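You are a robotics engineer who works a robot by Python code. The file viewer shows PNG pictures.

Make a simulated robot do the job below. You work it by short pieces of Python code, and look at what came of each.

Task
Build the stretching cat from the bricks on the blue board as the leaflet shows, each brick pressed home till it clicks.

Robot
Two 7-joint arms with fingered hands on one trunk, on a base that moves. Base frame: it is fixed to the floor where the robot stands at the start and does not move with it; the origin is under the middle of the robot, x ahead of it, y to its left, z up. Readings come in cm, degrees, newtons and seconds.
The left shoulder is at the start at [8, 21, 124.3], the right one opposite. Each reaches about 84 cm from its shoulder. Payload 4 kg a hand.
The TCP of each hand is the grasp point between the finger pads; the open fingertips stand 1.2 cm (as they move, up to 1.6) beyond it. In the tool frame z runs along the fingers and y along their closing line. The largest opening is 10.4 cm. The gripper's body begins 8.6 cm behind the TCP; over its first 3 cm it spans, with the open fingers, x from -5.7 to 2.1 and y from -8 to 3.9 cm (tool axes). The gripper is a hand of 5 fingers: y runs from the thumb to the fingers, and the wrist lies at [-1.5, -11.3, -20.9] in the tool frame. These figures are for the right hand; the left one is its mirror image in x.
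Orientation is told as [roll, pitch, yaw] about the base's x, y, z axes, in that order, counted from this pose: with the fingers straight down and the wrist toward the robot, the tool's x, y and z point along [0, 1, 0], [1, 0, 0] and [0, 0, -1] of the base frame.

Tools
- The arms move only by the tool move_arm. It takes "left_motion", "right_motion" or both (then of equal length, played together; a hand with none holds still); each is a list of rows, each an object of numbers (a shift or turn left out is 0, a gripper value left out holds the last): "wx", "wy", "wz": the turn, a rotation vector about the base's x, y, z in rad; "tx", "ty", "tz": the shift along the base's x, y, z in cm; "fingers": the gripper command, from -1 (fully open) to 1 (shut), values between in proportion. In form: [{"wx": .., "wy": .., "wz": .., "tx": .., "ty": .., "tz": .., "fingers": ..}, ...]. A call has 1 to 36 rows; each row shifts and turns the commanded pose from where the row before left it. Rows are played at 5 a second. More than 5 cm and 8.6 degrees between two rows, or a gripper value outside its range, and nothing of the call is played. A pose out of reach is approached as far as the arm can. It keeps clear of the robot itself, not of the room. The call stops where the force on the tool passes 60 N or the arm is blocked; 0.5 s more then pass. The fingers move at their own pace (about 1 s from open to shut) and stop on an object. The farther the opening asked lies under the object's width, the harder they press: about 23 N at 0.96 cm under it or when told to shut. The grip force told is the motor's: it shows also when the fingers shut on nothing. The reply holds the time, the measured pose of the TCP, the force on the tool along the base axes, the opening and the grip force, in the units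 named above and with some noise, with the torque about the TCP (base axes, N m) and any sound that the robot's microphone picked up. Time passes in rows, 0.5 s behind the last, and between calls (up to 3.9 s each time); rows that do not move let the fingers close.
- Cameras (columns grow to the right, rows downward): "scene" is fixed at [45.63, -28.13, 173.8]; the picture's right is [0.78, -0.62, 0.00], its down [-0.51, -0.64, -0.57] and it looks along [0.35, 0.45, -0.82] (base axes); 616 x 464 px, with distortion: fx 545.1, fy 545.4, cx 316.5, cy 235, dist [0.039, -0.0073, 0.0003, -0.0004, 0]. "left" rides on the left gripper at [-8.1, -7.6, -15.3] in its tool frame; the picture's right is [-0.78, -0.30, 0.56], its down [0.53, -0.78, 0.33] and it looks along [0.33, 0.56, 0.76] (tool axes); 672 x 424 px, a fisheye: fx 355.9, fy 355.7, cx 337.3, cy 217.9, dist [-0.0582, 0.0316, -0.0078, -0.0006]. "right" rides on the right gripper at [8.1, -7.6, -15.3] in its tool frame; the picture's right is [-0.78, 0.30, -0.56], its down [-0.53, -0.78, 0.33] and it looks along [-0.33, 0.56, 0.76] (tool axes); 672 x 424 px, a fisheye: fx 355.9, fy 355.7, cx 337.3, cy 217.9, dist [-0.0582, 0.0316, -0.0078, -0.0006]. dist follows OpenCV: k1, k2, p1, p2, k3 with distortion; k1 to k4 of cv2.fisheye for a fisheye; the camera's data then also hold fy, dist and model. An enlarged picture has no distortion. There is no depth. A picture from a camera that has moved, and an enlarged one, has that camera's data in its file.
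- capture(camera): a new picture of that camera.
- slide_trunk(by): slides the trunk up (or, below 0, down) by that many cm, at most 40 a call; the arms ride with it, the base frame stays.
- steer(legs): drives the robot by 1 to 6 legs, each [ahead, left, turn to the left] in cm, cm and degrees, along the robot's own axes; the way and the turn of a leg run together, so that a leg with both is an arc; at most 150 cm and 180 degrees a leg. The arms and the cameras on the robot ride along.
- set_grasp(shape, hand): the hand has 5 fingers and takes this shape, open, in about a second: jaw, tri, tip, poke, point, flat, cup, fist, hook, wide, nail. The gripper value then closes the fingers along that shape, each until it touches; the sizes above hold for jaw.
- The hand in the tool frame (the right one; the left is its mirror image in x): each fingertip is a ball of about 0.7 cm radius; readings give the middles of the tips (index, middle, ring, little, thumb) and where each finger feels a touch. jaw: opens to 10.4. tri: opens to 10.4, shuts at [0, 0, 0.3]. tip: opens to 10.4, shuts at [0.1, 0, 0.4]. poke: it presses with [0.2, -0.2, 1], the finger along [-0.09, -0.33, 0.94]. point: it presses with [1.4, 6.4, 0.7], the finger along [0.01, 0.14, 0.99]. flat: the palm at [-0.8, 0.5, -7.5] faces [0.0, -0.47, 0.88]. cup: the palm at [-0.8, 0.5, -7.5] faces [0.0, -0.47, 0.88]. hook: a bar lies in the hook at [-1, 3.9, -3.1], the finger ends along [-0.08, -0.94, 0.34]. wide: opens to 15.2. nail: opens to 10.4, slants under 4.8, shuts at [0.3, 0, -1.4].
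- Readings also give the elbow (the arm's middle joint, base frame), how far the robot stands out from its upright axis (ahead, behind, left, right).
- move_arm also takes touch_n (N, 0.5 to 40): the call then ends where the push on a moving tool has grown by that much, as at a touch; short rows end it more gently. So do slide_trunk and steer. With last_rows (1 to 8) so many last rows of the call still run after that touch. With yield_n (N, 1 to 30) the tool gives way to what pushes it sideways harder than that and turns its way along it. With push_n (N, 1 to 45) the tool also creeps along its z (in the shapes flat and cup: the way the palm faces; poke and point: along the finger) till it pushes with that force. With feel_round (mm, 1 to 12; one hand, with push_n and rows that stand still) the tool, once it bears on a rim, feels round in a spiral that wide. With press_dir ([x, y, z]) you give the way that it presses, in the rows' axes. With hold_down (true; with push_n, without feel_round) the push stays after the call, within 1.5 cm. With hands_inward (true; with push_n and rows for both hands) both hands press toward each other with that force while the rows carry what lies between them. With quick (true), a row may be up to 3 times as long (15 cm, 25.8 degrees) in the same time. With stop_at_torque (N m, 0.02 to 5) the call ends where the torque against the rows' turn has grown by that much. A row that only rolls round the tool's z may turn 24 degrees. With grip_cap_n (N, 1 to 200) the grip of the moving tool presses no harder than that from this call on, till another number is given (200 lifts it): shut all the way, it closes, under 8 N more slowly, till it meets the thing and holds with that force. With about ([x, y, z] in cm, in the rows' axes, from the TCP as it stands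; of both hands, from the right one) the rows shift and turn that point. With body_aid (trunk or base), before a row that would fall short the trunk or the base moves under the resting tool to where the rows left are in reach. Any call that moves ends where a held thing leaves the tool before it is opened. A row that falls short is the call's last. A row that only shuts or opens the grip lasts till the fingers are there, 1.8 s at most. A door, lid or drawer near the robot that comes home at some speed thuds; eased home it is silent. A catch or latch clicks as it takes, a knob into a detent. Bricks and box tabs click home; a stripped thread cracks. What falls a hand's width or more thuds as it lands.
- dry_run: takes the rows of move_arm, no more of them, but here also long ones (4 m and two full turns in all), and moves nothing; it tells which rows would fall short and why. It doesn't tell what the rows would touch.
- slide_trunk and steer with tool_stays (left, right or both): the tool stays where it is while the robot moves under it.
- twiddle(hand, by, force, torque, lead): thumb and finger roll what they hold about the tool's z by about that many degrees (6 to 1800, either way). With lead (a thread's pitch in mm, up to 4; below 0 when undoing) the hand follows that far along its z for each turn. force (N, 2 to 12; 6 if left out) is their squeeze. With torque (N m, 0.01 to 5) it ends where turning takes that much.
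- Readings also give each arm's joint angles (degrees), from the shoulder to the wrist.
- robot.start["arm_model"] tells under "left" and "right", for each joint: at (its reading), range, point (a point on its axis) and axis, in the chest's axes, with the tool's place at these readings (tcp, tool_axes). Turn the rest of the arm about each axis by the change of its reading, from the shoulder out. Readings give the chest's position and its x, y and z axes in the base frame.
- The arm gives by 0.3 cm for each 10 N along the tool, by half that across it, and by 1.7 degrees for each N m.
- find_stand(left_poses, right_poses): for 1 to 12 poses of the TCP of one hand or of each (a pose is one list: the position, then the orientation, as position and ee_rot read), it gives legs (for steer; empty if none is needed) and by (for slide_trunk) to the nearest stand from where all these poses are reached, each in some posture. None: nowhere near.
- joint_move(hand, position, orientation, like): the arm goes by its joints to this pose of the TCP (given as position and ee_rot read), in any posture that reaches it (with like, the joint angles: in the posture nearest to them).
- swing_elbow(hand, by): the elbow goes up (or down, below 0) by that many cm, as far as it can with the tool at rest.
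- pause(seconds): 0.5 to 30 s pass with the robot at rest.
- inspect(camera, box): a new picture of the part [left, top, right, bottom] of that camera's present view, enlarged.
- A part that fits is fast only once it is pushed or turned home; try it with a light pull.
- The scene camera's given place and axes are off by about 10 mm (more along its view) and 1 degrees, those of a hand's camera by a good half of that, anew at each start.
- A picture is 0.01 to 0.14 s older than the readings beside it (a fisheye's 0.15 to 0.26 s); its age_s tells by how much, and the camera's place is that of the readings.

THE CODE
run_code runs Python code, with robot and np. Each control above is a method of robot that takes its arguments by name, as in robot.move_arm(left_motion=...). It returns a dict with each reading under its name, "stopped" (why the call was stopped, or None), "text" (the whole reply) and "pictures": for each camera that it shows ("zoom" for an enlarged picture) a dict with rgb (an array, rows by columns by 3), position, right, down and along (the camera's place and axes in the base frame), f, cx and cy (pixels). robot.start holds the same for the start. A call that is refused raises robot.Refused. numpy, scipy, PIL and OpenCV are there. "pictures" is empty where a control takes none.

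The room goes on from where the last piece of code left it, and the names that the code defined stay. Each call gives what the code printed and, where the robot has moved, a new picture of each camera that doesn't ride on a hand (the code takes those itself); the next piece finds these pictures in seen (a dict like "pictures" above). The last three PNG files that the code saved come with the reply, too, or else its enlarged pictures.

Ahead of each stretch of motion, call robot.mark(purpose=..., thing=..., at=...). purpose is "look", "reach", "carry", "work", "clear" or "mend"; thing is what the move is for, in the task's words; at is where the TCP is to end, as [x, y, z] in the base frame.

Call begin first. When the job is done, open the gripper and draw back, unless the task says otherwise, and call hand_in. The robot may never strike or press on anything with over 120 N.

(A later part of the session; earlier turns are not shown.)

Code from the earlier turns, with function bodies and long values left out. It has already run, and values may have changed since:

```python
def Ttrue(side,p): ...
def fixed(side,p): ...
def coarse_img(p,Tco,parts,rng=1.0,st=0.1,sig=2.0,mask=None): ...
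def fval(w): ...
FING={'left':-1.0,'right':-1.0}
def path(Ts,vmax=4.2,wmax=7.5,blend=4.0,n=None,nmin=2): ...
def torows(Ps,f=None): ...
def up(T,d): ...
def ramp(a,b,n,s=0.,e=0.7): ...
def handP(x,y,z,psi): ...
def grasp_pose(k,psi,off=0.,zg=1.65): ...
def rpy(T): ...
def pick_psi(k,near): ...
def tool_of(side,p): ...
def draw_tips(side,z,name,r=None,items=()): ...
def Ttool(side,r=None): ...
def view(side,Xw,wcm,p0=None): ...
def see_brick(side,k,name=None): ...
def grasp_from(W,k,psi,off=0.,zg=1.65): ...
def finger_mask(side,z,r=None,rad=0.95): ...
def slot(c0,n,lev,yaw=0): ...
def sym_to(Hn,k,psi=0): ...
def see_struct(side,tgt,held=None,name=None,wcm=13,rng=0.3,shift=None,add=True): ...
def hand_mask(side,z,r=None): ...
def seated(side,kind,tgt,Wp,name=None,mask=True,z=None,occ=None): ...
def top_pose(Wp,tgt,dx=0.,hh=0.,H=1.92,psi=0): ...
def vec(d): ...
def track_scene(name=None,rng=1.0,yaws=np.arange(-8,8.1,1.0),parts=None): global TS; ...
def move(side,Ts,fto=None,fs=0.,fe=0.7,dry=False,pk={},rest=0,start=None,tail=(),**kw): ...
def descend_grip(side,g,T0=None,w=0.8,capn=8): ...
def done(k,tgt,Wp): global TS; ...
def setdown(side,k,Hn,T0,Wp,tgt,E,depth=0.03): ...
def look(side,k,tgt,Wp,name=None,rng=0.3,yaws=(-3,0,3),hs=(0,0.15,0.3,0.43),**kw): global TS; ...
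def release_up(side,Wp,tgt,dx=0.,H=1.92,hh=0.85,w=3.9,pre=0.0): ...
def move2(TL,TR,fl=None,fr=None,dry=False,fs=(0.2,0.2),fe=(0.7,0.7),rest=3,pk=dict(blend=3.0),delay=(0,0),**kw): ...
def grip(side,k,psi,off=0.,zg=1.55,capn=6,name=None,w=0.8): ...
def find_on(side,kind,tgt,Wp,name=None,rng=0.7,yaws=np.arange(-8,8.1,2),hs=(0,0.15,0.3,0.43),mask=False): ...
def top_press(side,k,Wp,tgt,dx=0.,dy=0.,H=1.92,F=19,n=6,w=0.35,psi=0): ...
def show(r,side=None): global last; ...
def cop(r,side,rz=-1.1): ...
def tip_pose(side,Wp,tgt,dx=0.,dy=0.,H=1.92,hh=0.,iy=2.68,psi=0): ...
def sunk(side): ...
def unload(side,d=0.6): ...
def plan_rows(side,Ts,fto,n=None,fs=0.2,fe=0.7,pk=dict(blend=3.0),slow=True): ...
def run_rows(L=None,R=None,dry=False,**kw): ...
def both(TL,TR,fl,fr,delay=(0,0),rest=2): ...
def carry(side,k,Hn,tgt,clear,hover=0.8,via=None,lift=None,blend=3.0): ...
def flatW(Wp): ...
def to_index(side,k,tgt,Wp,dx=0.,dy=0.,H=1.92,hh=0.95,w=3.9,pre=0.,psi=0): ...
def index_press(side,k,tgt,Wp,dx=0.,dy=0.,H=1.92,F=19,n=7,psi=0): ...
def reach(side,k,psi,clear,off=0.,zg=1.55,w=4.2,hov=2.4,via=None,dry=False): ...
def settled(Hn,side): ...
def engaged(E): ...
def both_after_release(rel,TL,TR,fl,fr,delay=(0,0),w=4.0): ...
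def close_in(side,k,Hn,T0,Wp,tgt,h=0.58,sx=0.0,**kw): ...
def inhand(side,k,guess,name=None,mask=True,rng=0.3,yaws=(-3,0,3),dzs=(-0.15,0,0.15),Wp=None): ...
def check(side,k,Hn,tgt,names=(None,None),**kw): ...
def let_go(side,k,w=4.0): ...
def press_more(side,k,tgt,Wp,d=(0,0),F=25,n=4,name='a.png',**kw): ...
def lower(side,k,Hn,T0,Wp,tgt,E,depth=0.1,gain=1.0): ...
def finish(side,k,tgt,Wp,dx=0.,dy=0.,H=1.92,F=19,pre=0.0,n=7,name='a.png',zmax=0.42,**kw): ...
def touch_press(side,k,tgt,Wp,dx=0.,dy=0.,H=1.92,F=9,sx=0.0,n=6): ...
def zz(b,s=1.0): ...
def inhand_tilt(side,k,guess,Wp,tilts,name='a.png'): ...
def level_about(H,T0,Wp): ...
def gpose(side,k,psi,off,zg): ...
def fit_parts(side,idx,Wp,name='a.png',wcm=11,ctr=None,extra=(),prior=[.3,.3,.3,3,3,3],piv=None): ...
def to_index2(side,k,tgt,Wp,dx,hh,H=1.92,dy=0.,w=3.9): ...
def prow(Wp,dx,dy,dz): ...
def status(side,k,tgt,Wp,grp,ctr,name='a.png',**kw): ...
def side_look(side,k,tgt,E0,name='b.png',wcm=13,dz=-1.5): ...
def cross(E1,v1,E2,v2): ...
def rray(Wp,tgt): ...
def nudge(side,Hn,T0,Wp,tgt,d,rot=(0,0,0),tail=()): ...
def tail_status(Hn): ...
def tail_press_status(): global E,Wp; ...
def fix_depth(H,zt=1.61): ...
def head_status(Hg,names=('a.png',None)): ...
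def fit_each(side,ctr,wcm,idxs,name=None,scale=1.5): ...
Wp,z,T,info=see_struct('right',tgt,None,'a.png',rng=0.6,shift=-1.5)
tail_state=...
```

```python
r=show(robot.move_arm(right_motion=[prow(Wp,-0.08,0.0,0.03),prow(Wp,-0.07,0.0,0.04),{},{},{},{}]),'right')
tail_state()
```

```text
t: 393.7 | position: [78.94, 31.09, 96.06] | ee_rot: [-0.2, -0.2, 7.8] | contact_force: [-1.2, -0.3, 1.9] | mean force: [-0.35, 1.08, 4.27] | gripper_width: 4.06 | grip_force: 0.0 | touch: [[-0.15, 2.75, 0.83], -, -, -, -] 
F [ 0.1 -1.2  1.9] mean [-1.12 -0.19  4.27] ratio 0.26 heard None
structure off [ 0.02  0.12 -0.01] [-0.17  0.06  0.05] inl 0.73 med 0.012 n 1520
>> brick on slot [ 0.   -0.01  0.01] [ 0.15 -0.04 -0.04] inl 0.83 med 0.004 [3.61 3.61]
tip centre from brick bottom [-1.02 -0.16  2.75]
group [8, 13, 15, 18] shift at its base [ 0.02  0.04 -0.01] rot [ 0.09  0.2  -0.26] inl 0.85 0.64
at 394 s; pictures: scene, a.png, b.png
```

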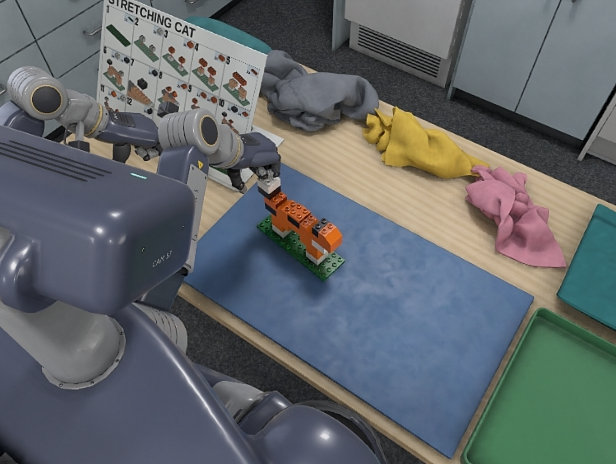

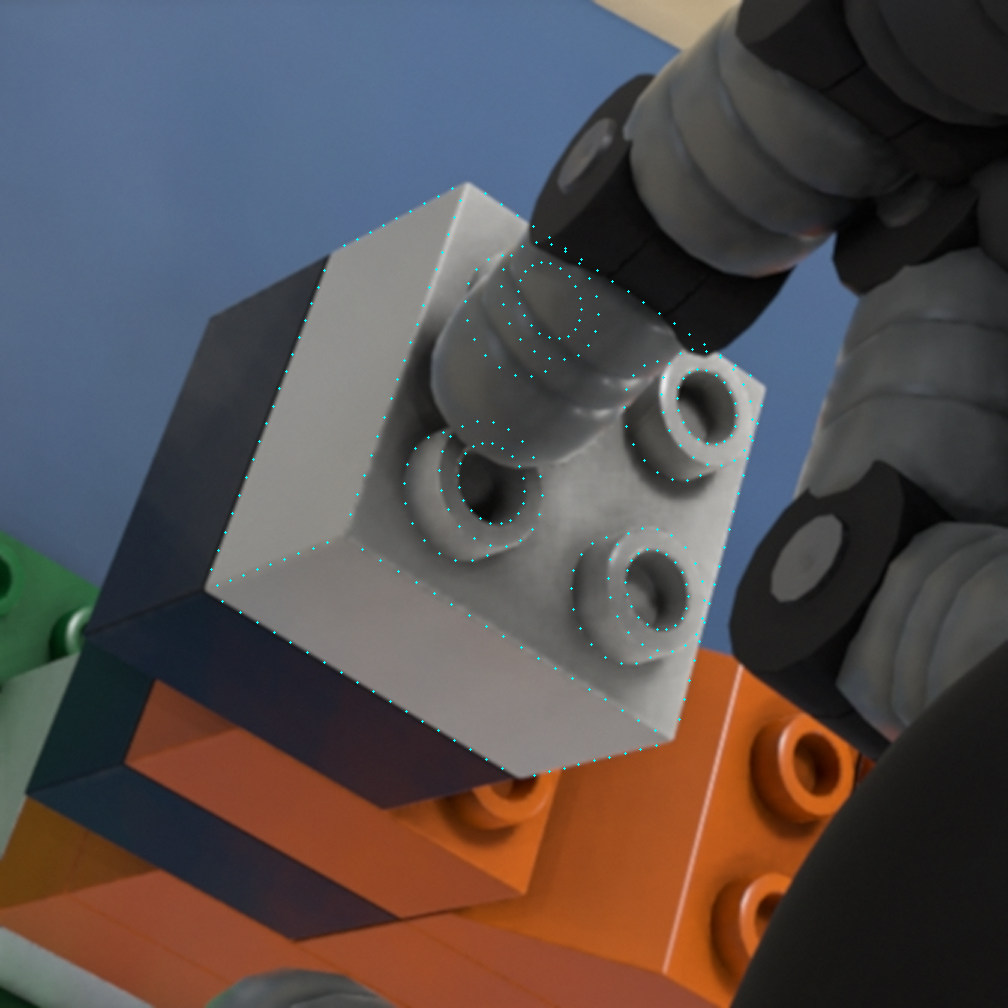

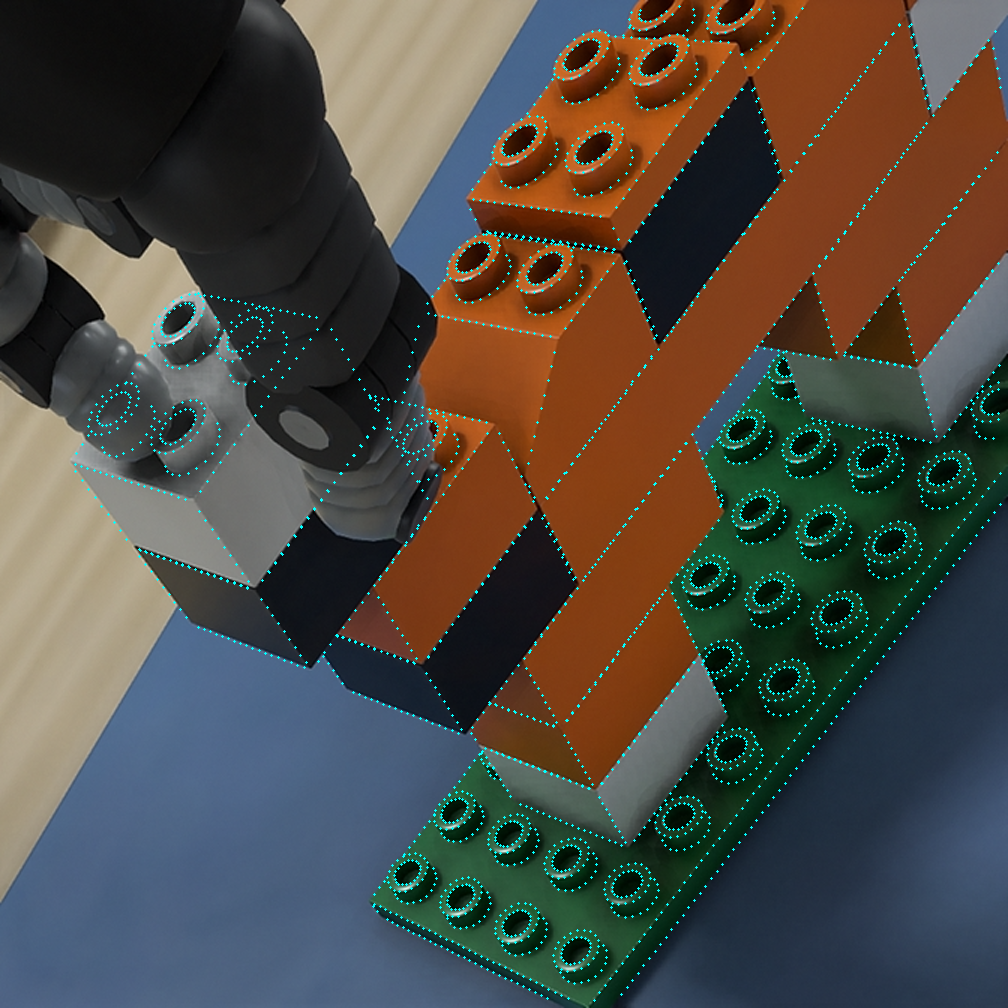

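```python
robot.mark(purpose='clear',thing='tail of the cat',at=list(Ttool('right')[:3,3]+[0,0,1]))
r=show(robot.move_arm(right_motion=[prow(Wp,-0.06,0.0,0.14),prow(Wp,-0.065,0.0,0.14),prow(Wp,-0.08,0.0,0.17),prow(Wp,-0.2,0.0,0.5),{},{},{}]),'right')
tail_state()
fit_each('scene',(-6,0,9.5),15,[[8,13,15,18],[15,18],[18]])
```

```text
t: 395.1 | position: [78.84, 31.41, 97.07] | ee_rot: [-0.1, 0.0, 7.7] | contact_force: [0.3, 0.8, 0.2] | mean force: [-0.18, 0.07, 0.13] | gripper_width: 3.83 | grip_force: 0.1 
F [-0.7  0.4  0.2] mean [-0.09 -0.17  0.13] ratio 0.19 heard None
structure off [0.01 0.08 0.12] [-0.05  0.09  0.12] inl 0.74 med 0.012 n 1576
>> brick on slot [ 0.   -0.    0.01] [ 0.23 -0.09 -0.03] inl 0.87 med 0.003 [3.81 3.81]
tip centre from brick bottom [-1.42 -0.08  3.52]
group [8, 13, 15, 18] shift at its base [ 0.03  0.05 -0.03] rot [ 0.06  0.21 -0.25] inl 0.84 0.69
scene all inl 0.85
   [8, 13, 15, 18] shift [-0.03  0.02 -0.01] rot [ 0.19  0.25 -0.12] inl 0.87 n 688
   [15, 18] shift [-0.03  0.02 -0.01] rot [ 0.26  0.49 -0.08] inl 0.84 n 442
   [18] shift [-0.   -0.    0.01] rot [ 0.25  0.5  -0.04] inl 0.79 n 343
at 395 s; pictures: scene, a.png, b.png
```

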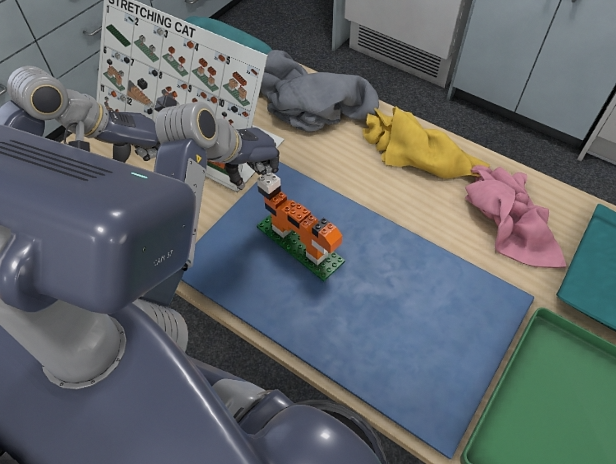

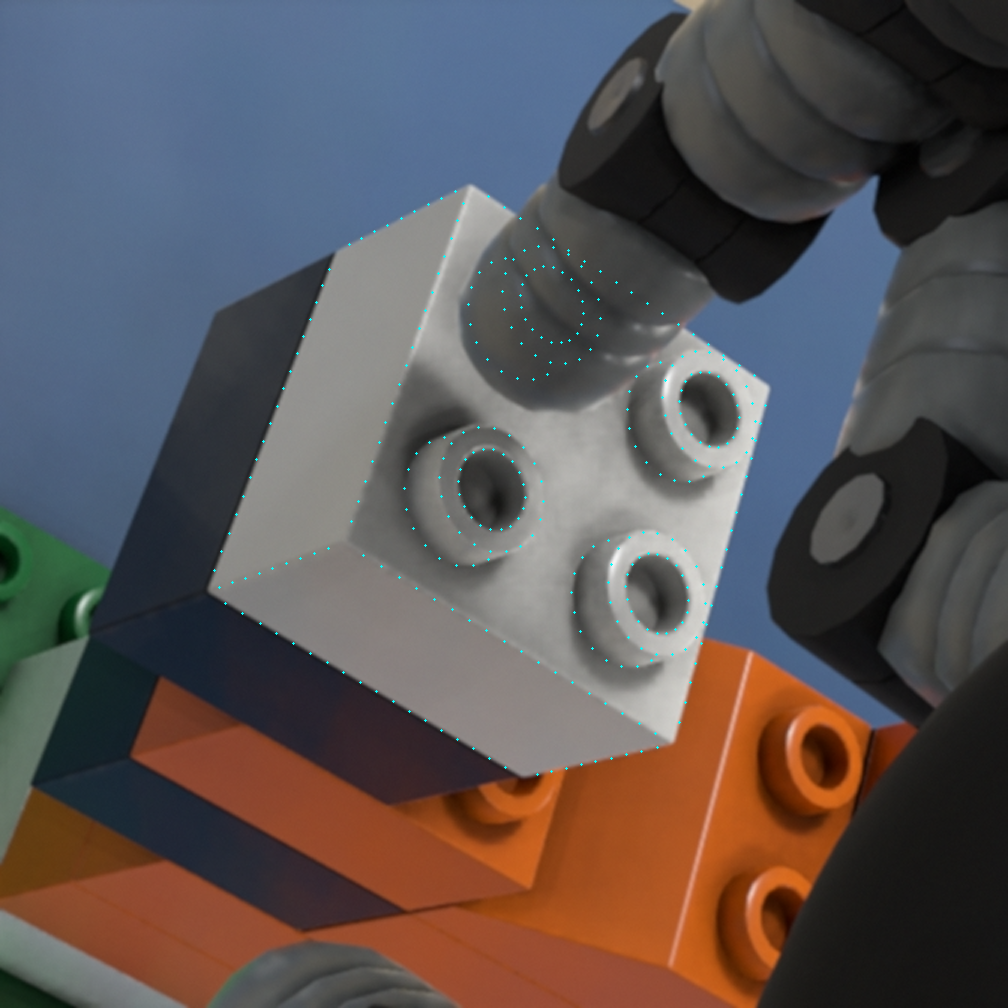

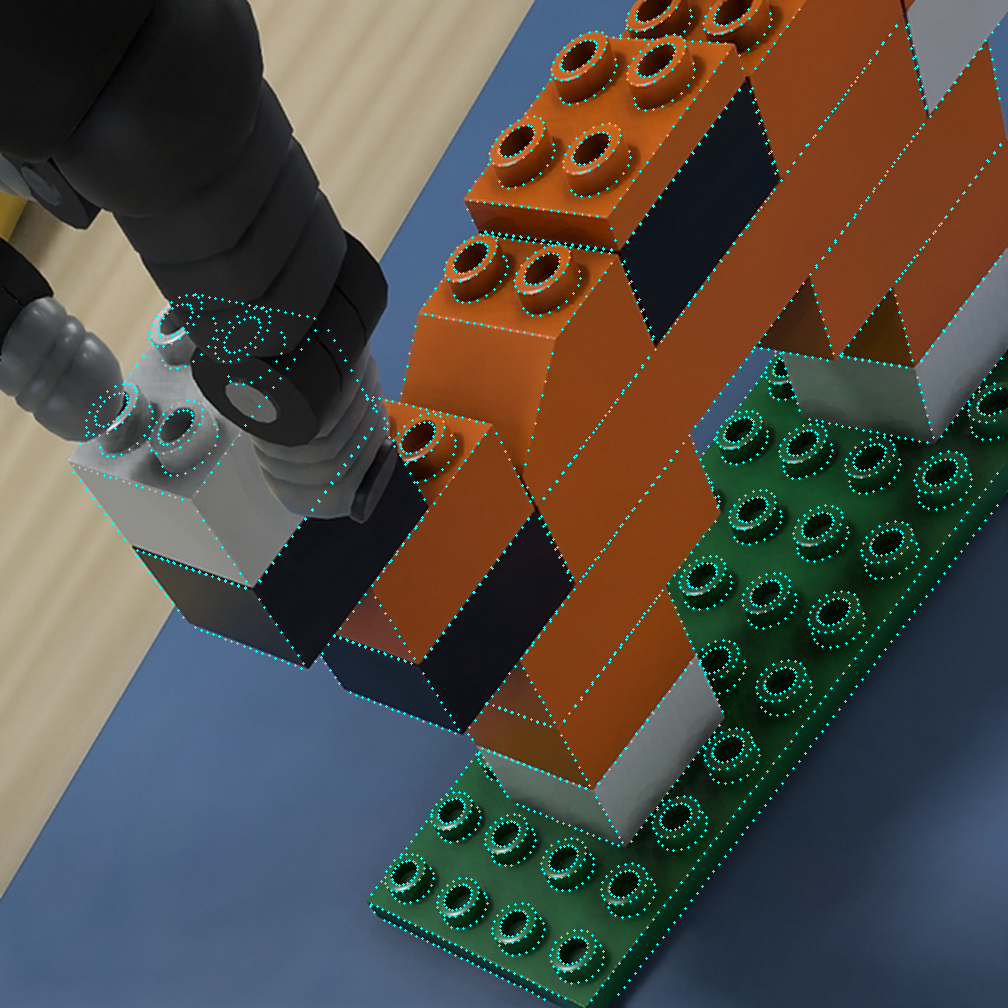

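```python
Ps=path([Ttool('right'),up(Ttool('right'),4),handP(8,-7,20,5),handP(30,-8,16,30)],blend=2.5)
rows=torows(Ps, ramp(FING['right'],-1,len(Ps)-1,0.4,0.95))+[{}]*3
print(len(rows))
for r in rows: print({k:round(v,3) for k,v in r.items()})
print(Ps[-1])
r=run_rows(R=rows,dry=True)
print(r if not isinstance(r,dict) else r.get('text'))
```

```text
16
{'wx': -0.0, 'wy': 0.0, 'wz': -0.0, 'tx': 0.0, 'ty': -0.003, 'tz': 1.582, 'fingers': 0.25}
{'wx': 0.0, 'wy': 0.0, 'wz': 0.016, 'tx': 0.054, 'ty': -1.692, 'tz': 2.321, 'fingers': 0.25}
{'wx': 0.001, 'wy': 0.001, 'wz': 0.051, 'tx': 0.127, 'ty': -3.948, 'tz': 0.046, 'fingers': 0.25}
{'wx': 0.001, 'wy': 0.001, 'wz': 0.047, 'tx': 0.127, 'ty': -3.953, 'tz': -0.036, 'fingers': 0.25}
{'wx': 0.001, 'wy': 0.001, 'wz': 0.047, 'tx': 0.127, 'ty': -3.953, 'tz': -0.036, 'fingers': 0.25}
{'wx': 0.001, 'wy': 0.0, 'wz': 0.046, 'tx': 0.177, 'ty': -3.949, 'tz': -0.081, 'fingers': 0.11}
{'wx': 0.0, 'wy': 0.0, 'wz': 0.071, 'tx': 0.653, 'ty': -3.86, 'tz': -0.517, 'fingers': -0.065}
{'wx': 0.0, 'wy': 0.0, 'wz': 0.077, 'tx': 0.859, 'ty': -3.795, 'tz': -0.707, 'fingers': -0.24}
{'wx': 0.0, 'wy': 0.0, 'wz': 0.077, 'tx': 0.859, 'ty': -3.795, 'tz': -0.707, 'fingers': -0.414}
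{'wx': 0.0, 'wy': 0.0, 'wz': 0.077, 'tx': 0.859, 'ty': -3.795, 'tz': -0.707, 'fingers': -0.589}
{'wx': 0.0, 'wy': 0.0, 'wz': 0.072, 'tx': 0.806, 'ty': -3.558, 'tz': -0.663, 'fingers': -0.764}
{'wx': 0.0, 'wy': 0.0, 'wz': 0.048, 'tx': 0.537, 'ty': -2.372, 'tz': -0.442, 'fingers': -0.939}
{'wx': 0.0, 'wy': 0.0, 'wz': 0.024, 'tx': 0.269, 'ty': -1.186, 'tz': -0.221, 'fingers': -1.0}
{}
{}
{}
[[-0.71  0.7   0.   84.36]
 [ 0.7   0.71  0.   -8.41]
 [ 0.    0.   -1.   96.99]
 [ 0.    0.    0.    1.  ]]
every row is in reach
True
at 395 s; pictures: scene
```

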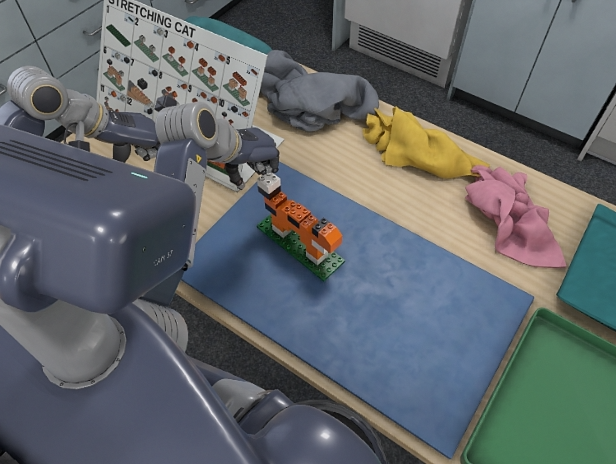

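```python
robot.mark(purpose='clear',thing='stretching cat',at=[float(v) for v in Ps[-1][:3,3]])
r=run_rows(R=rows)
print(last.get('text'))
print('heard',last.get('heard'))
```

```text
t: 398.7 | position: [84.31, -8.41, 96.87] | ee_rot: [0.3, 0.1, 45.6] | contact_force: [0.2, 0.2, 0.3] | mean force: [-0.22, -0.01, -0.12] | gripper_width: 9.43 | grip_force: 0.0 
t: 398.7
left_position: [64.7, 44.05, 96.9]
left_ee_rot: [0.0, 0.3, -14.4]
left_contact_force: [0.3, 0.3, -0.8]
left_mean force: [0.13, 0.15, 0.11]
left_wrist_torque: [0.0, 0.0, 0.01]
left_gripper_width: 10.0
left_grip_force: 0.1
left_shape: tip
left_fingertips: [[0.02, 5.38, 0.37], [0.78, -0.42, -4.73], [2.49, -0.75, -5.6], [3.56, -0.79, -6.16], [0.06, -6.03, 0.22]]
left_joint angles: [98.5, 63.1, -64.1, 111.0, 87.5, -88.6, -24.6]
left_elbow: [29.39, 43.76, 101.55]
right_position: [84.31, -8.41, 96.87]
right_ee_rot: [0.3, 0.1, 45.6]
right_contact_force: [0.2, 0.2, 0.3]
right_mean force: [-0.22, -0.01, -0.12]
right_wrist_torque: [-0.01, -0.02, 0.02]
right_gripper_width: 9.43
right_grip_force: 0.0
right_shape: tip
right_fingertips: [[0.02, 5.61, 0.3], [-0.93, -0.35, -4.67], [-2.51, -0.69, -5.59], [-3.64, -0.75, -6.2], [0.06, -5.91, 0.09]]
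right_joint angles: [-51.4, 86.4, 82.9, 123.6, -53.7, -103.7, -94.8]
right_elbow: [62.52, 8.14, 113.89]
right joints allow a turn about the tool's z of: [220.0, -90.0]
trunk travel left (down, up): [-53.1, 30.9]
robot x, y, heading: [39.55, -2.14, 15.3]
stands out: [47.6, 27.0, 53.8, 30.4]
chest position: [39.59, -1.94, 115.92]
chest axes: [[0.9637, 0.2669, -0.0018], [-0.2669, 0.9637, -0.0014], [0.0013, 0.0018, 1.0]]
heard None
at 399 s; pictures: scene
```

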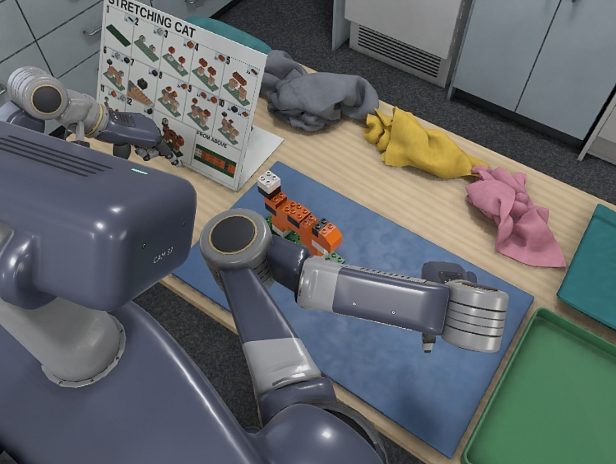

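```python
try:
    print(fit_each('scene',(-6,0,9.5),15,[[8,13,15,18]]))
except Exception as e: print('err',e)
try:
    print(fit_each('scene',(5.5,0,9),14,[[19],[9,14,17]]))
except Exception as e: print('err',e)
from PIL import Image
z=robot.inspect(camera='scene',box=[240,160,360,280])
Image.fromarray(z['pictures']['zoom']['rgb']).save('final_scene.png')
z=robot.inspect(camera='scene',box=[90,70,250,195])
Image.fromarray(z['pictures']['zoom']['rgb']).save('final_leaf.png')
c=robot.capture(camera='left')
Image.fromarray(c['pictures']['left']['rgb']).save('final_left.png')
print(z.get('heard'),c.get('heard'))
```

```text
scene all inl 0.80
   [8, 13, 15, 18] shift [-0.01  0.    0.02] rot [ 0.18  0.22 -0.14] inl 0.94 n 688
None
scene all inl 0.58
   [19] shift [ 0.02  0.02 -0.03] rot [-0.13 -0.94  0.56] inl 0.91 n 185
   [9, 14, 17] shift [-0.06  0.06 -0.11] rot [-0.    0.13 -0.04] inl 0.85 n 419
None
None None
at 406 s; pictures: final_scene.png, final_leaf.png, final_left.png
```

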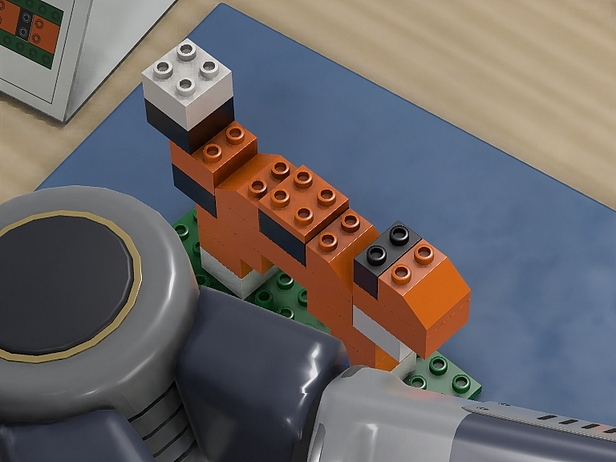

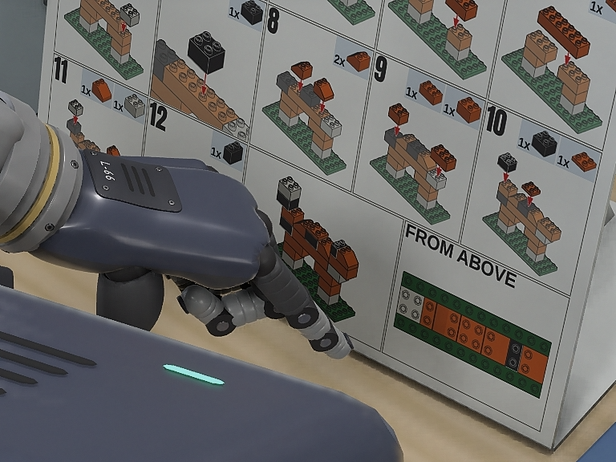

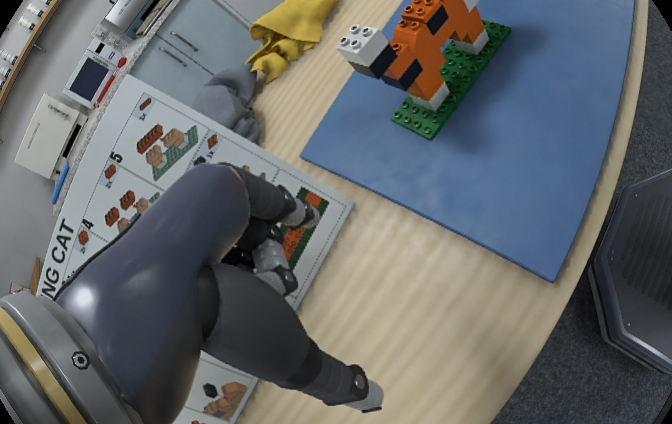

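```python
z=robot.inspect(camera='left',box=[325,0,525,145])
Image.fromarray(z['pictures']['zoom']['rgb']).save('final_leftzoom.png')
c=robot.capture(camera='right')
Image.fromarray(c['pictures']['right']['rgb']).save('final_right.png')
z=robot.inspect(camera='scene',box=[290,205,360,265])
Image.fromarray(z['pictures']['zoom']['rgb']).save('final_head.png')
print(z.get('heard'),c.get('heard'))
```

```text
None None
at 410 s; pictures: final_leftzoom.png, final_right.png, final_head.png
```

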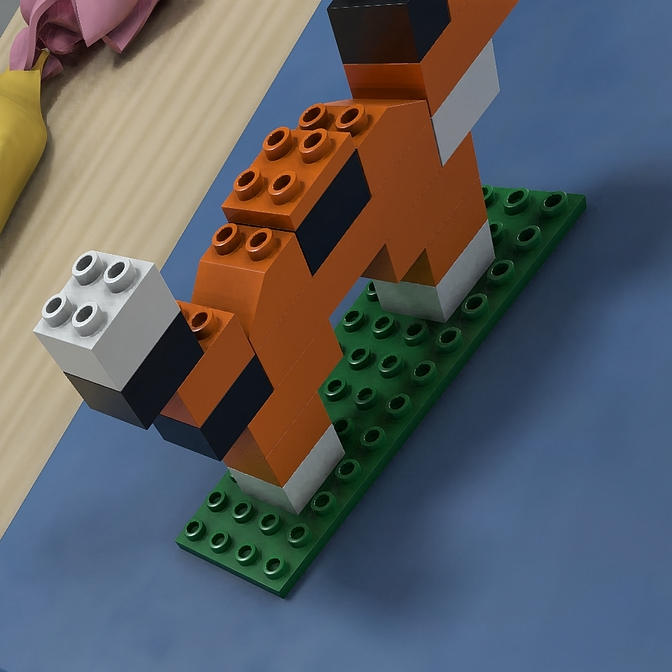

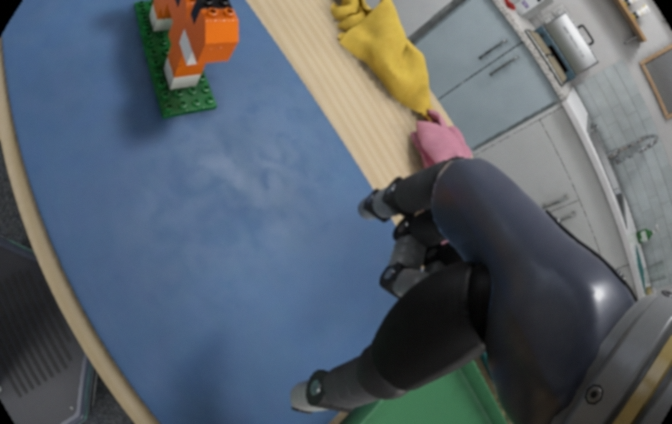

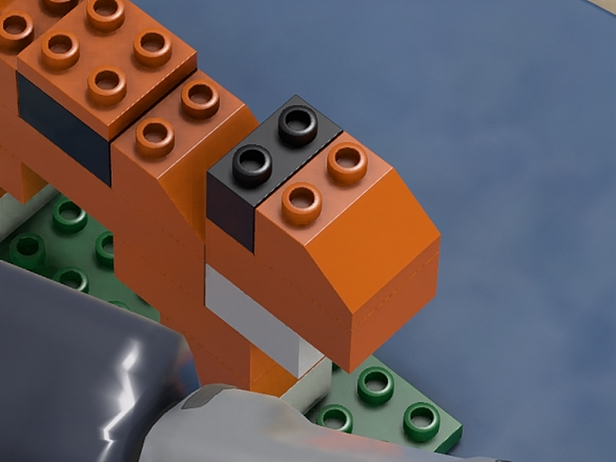

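Request:
hand_in()

```text
Handed in.
```

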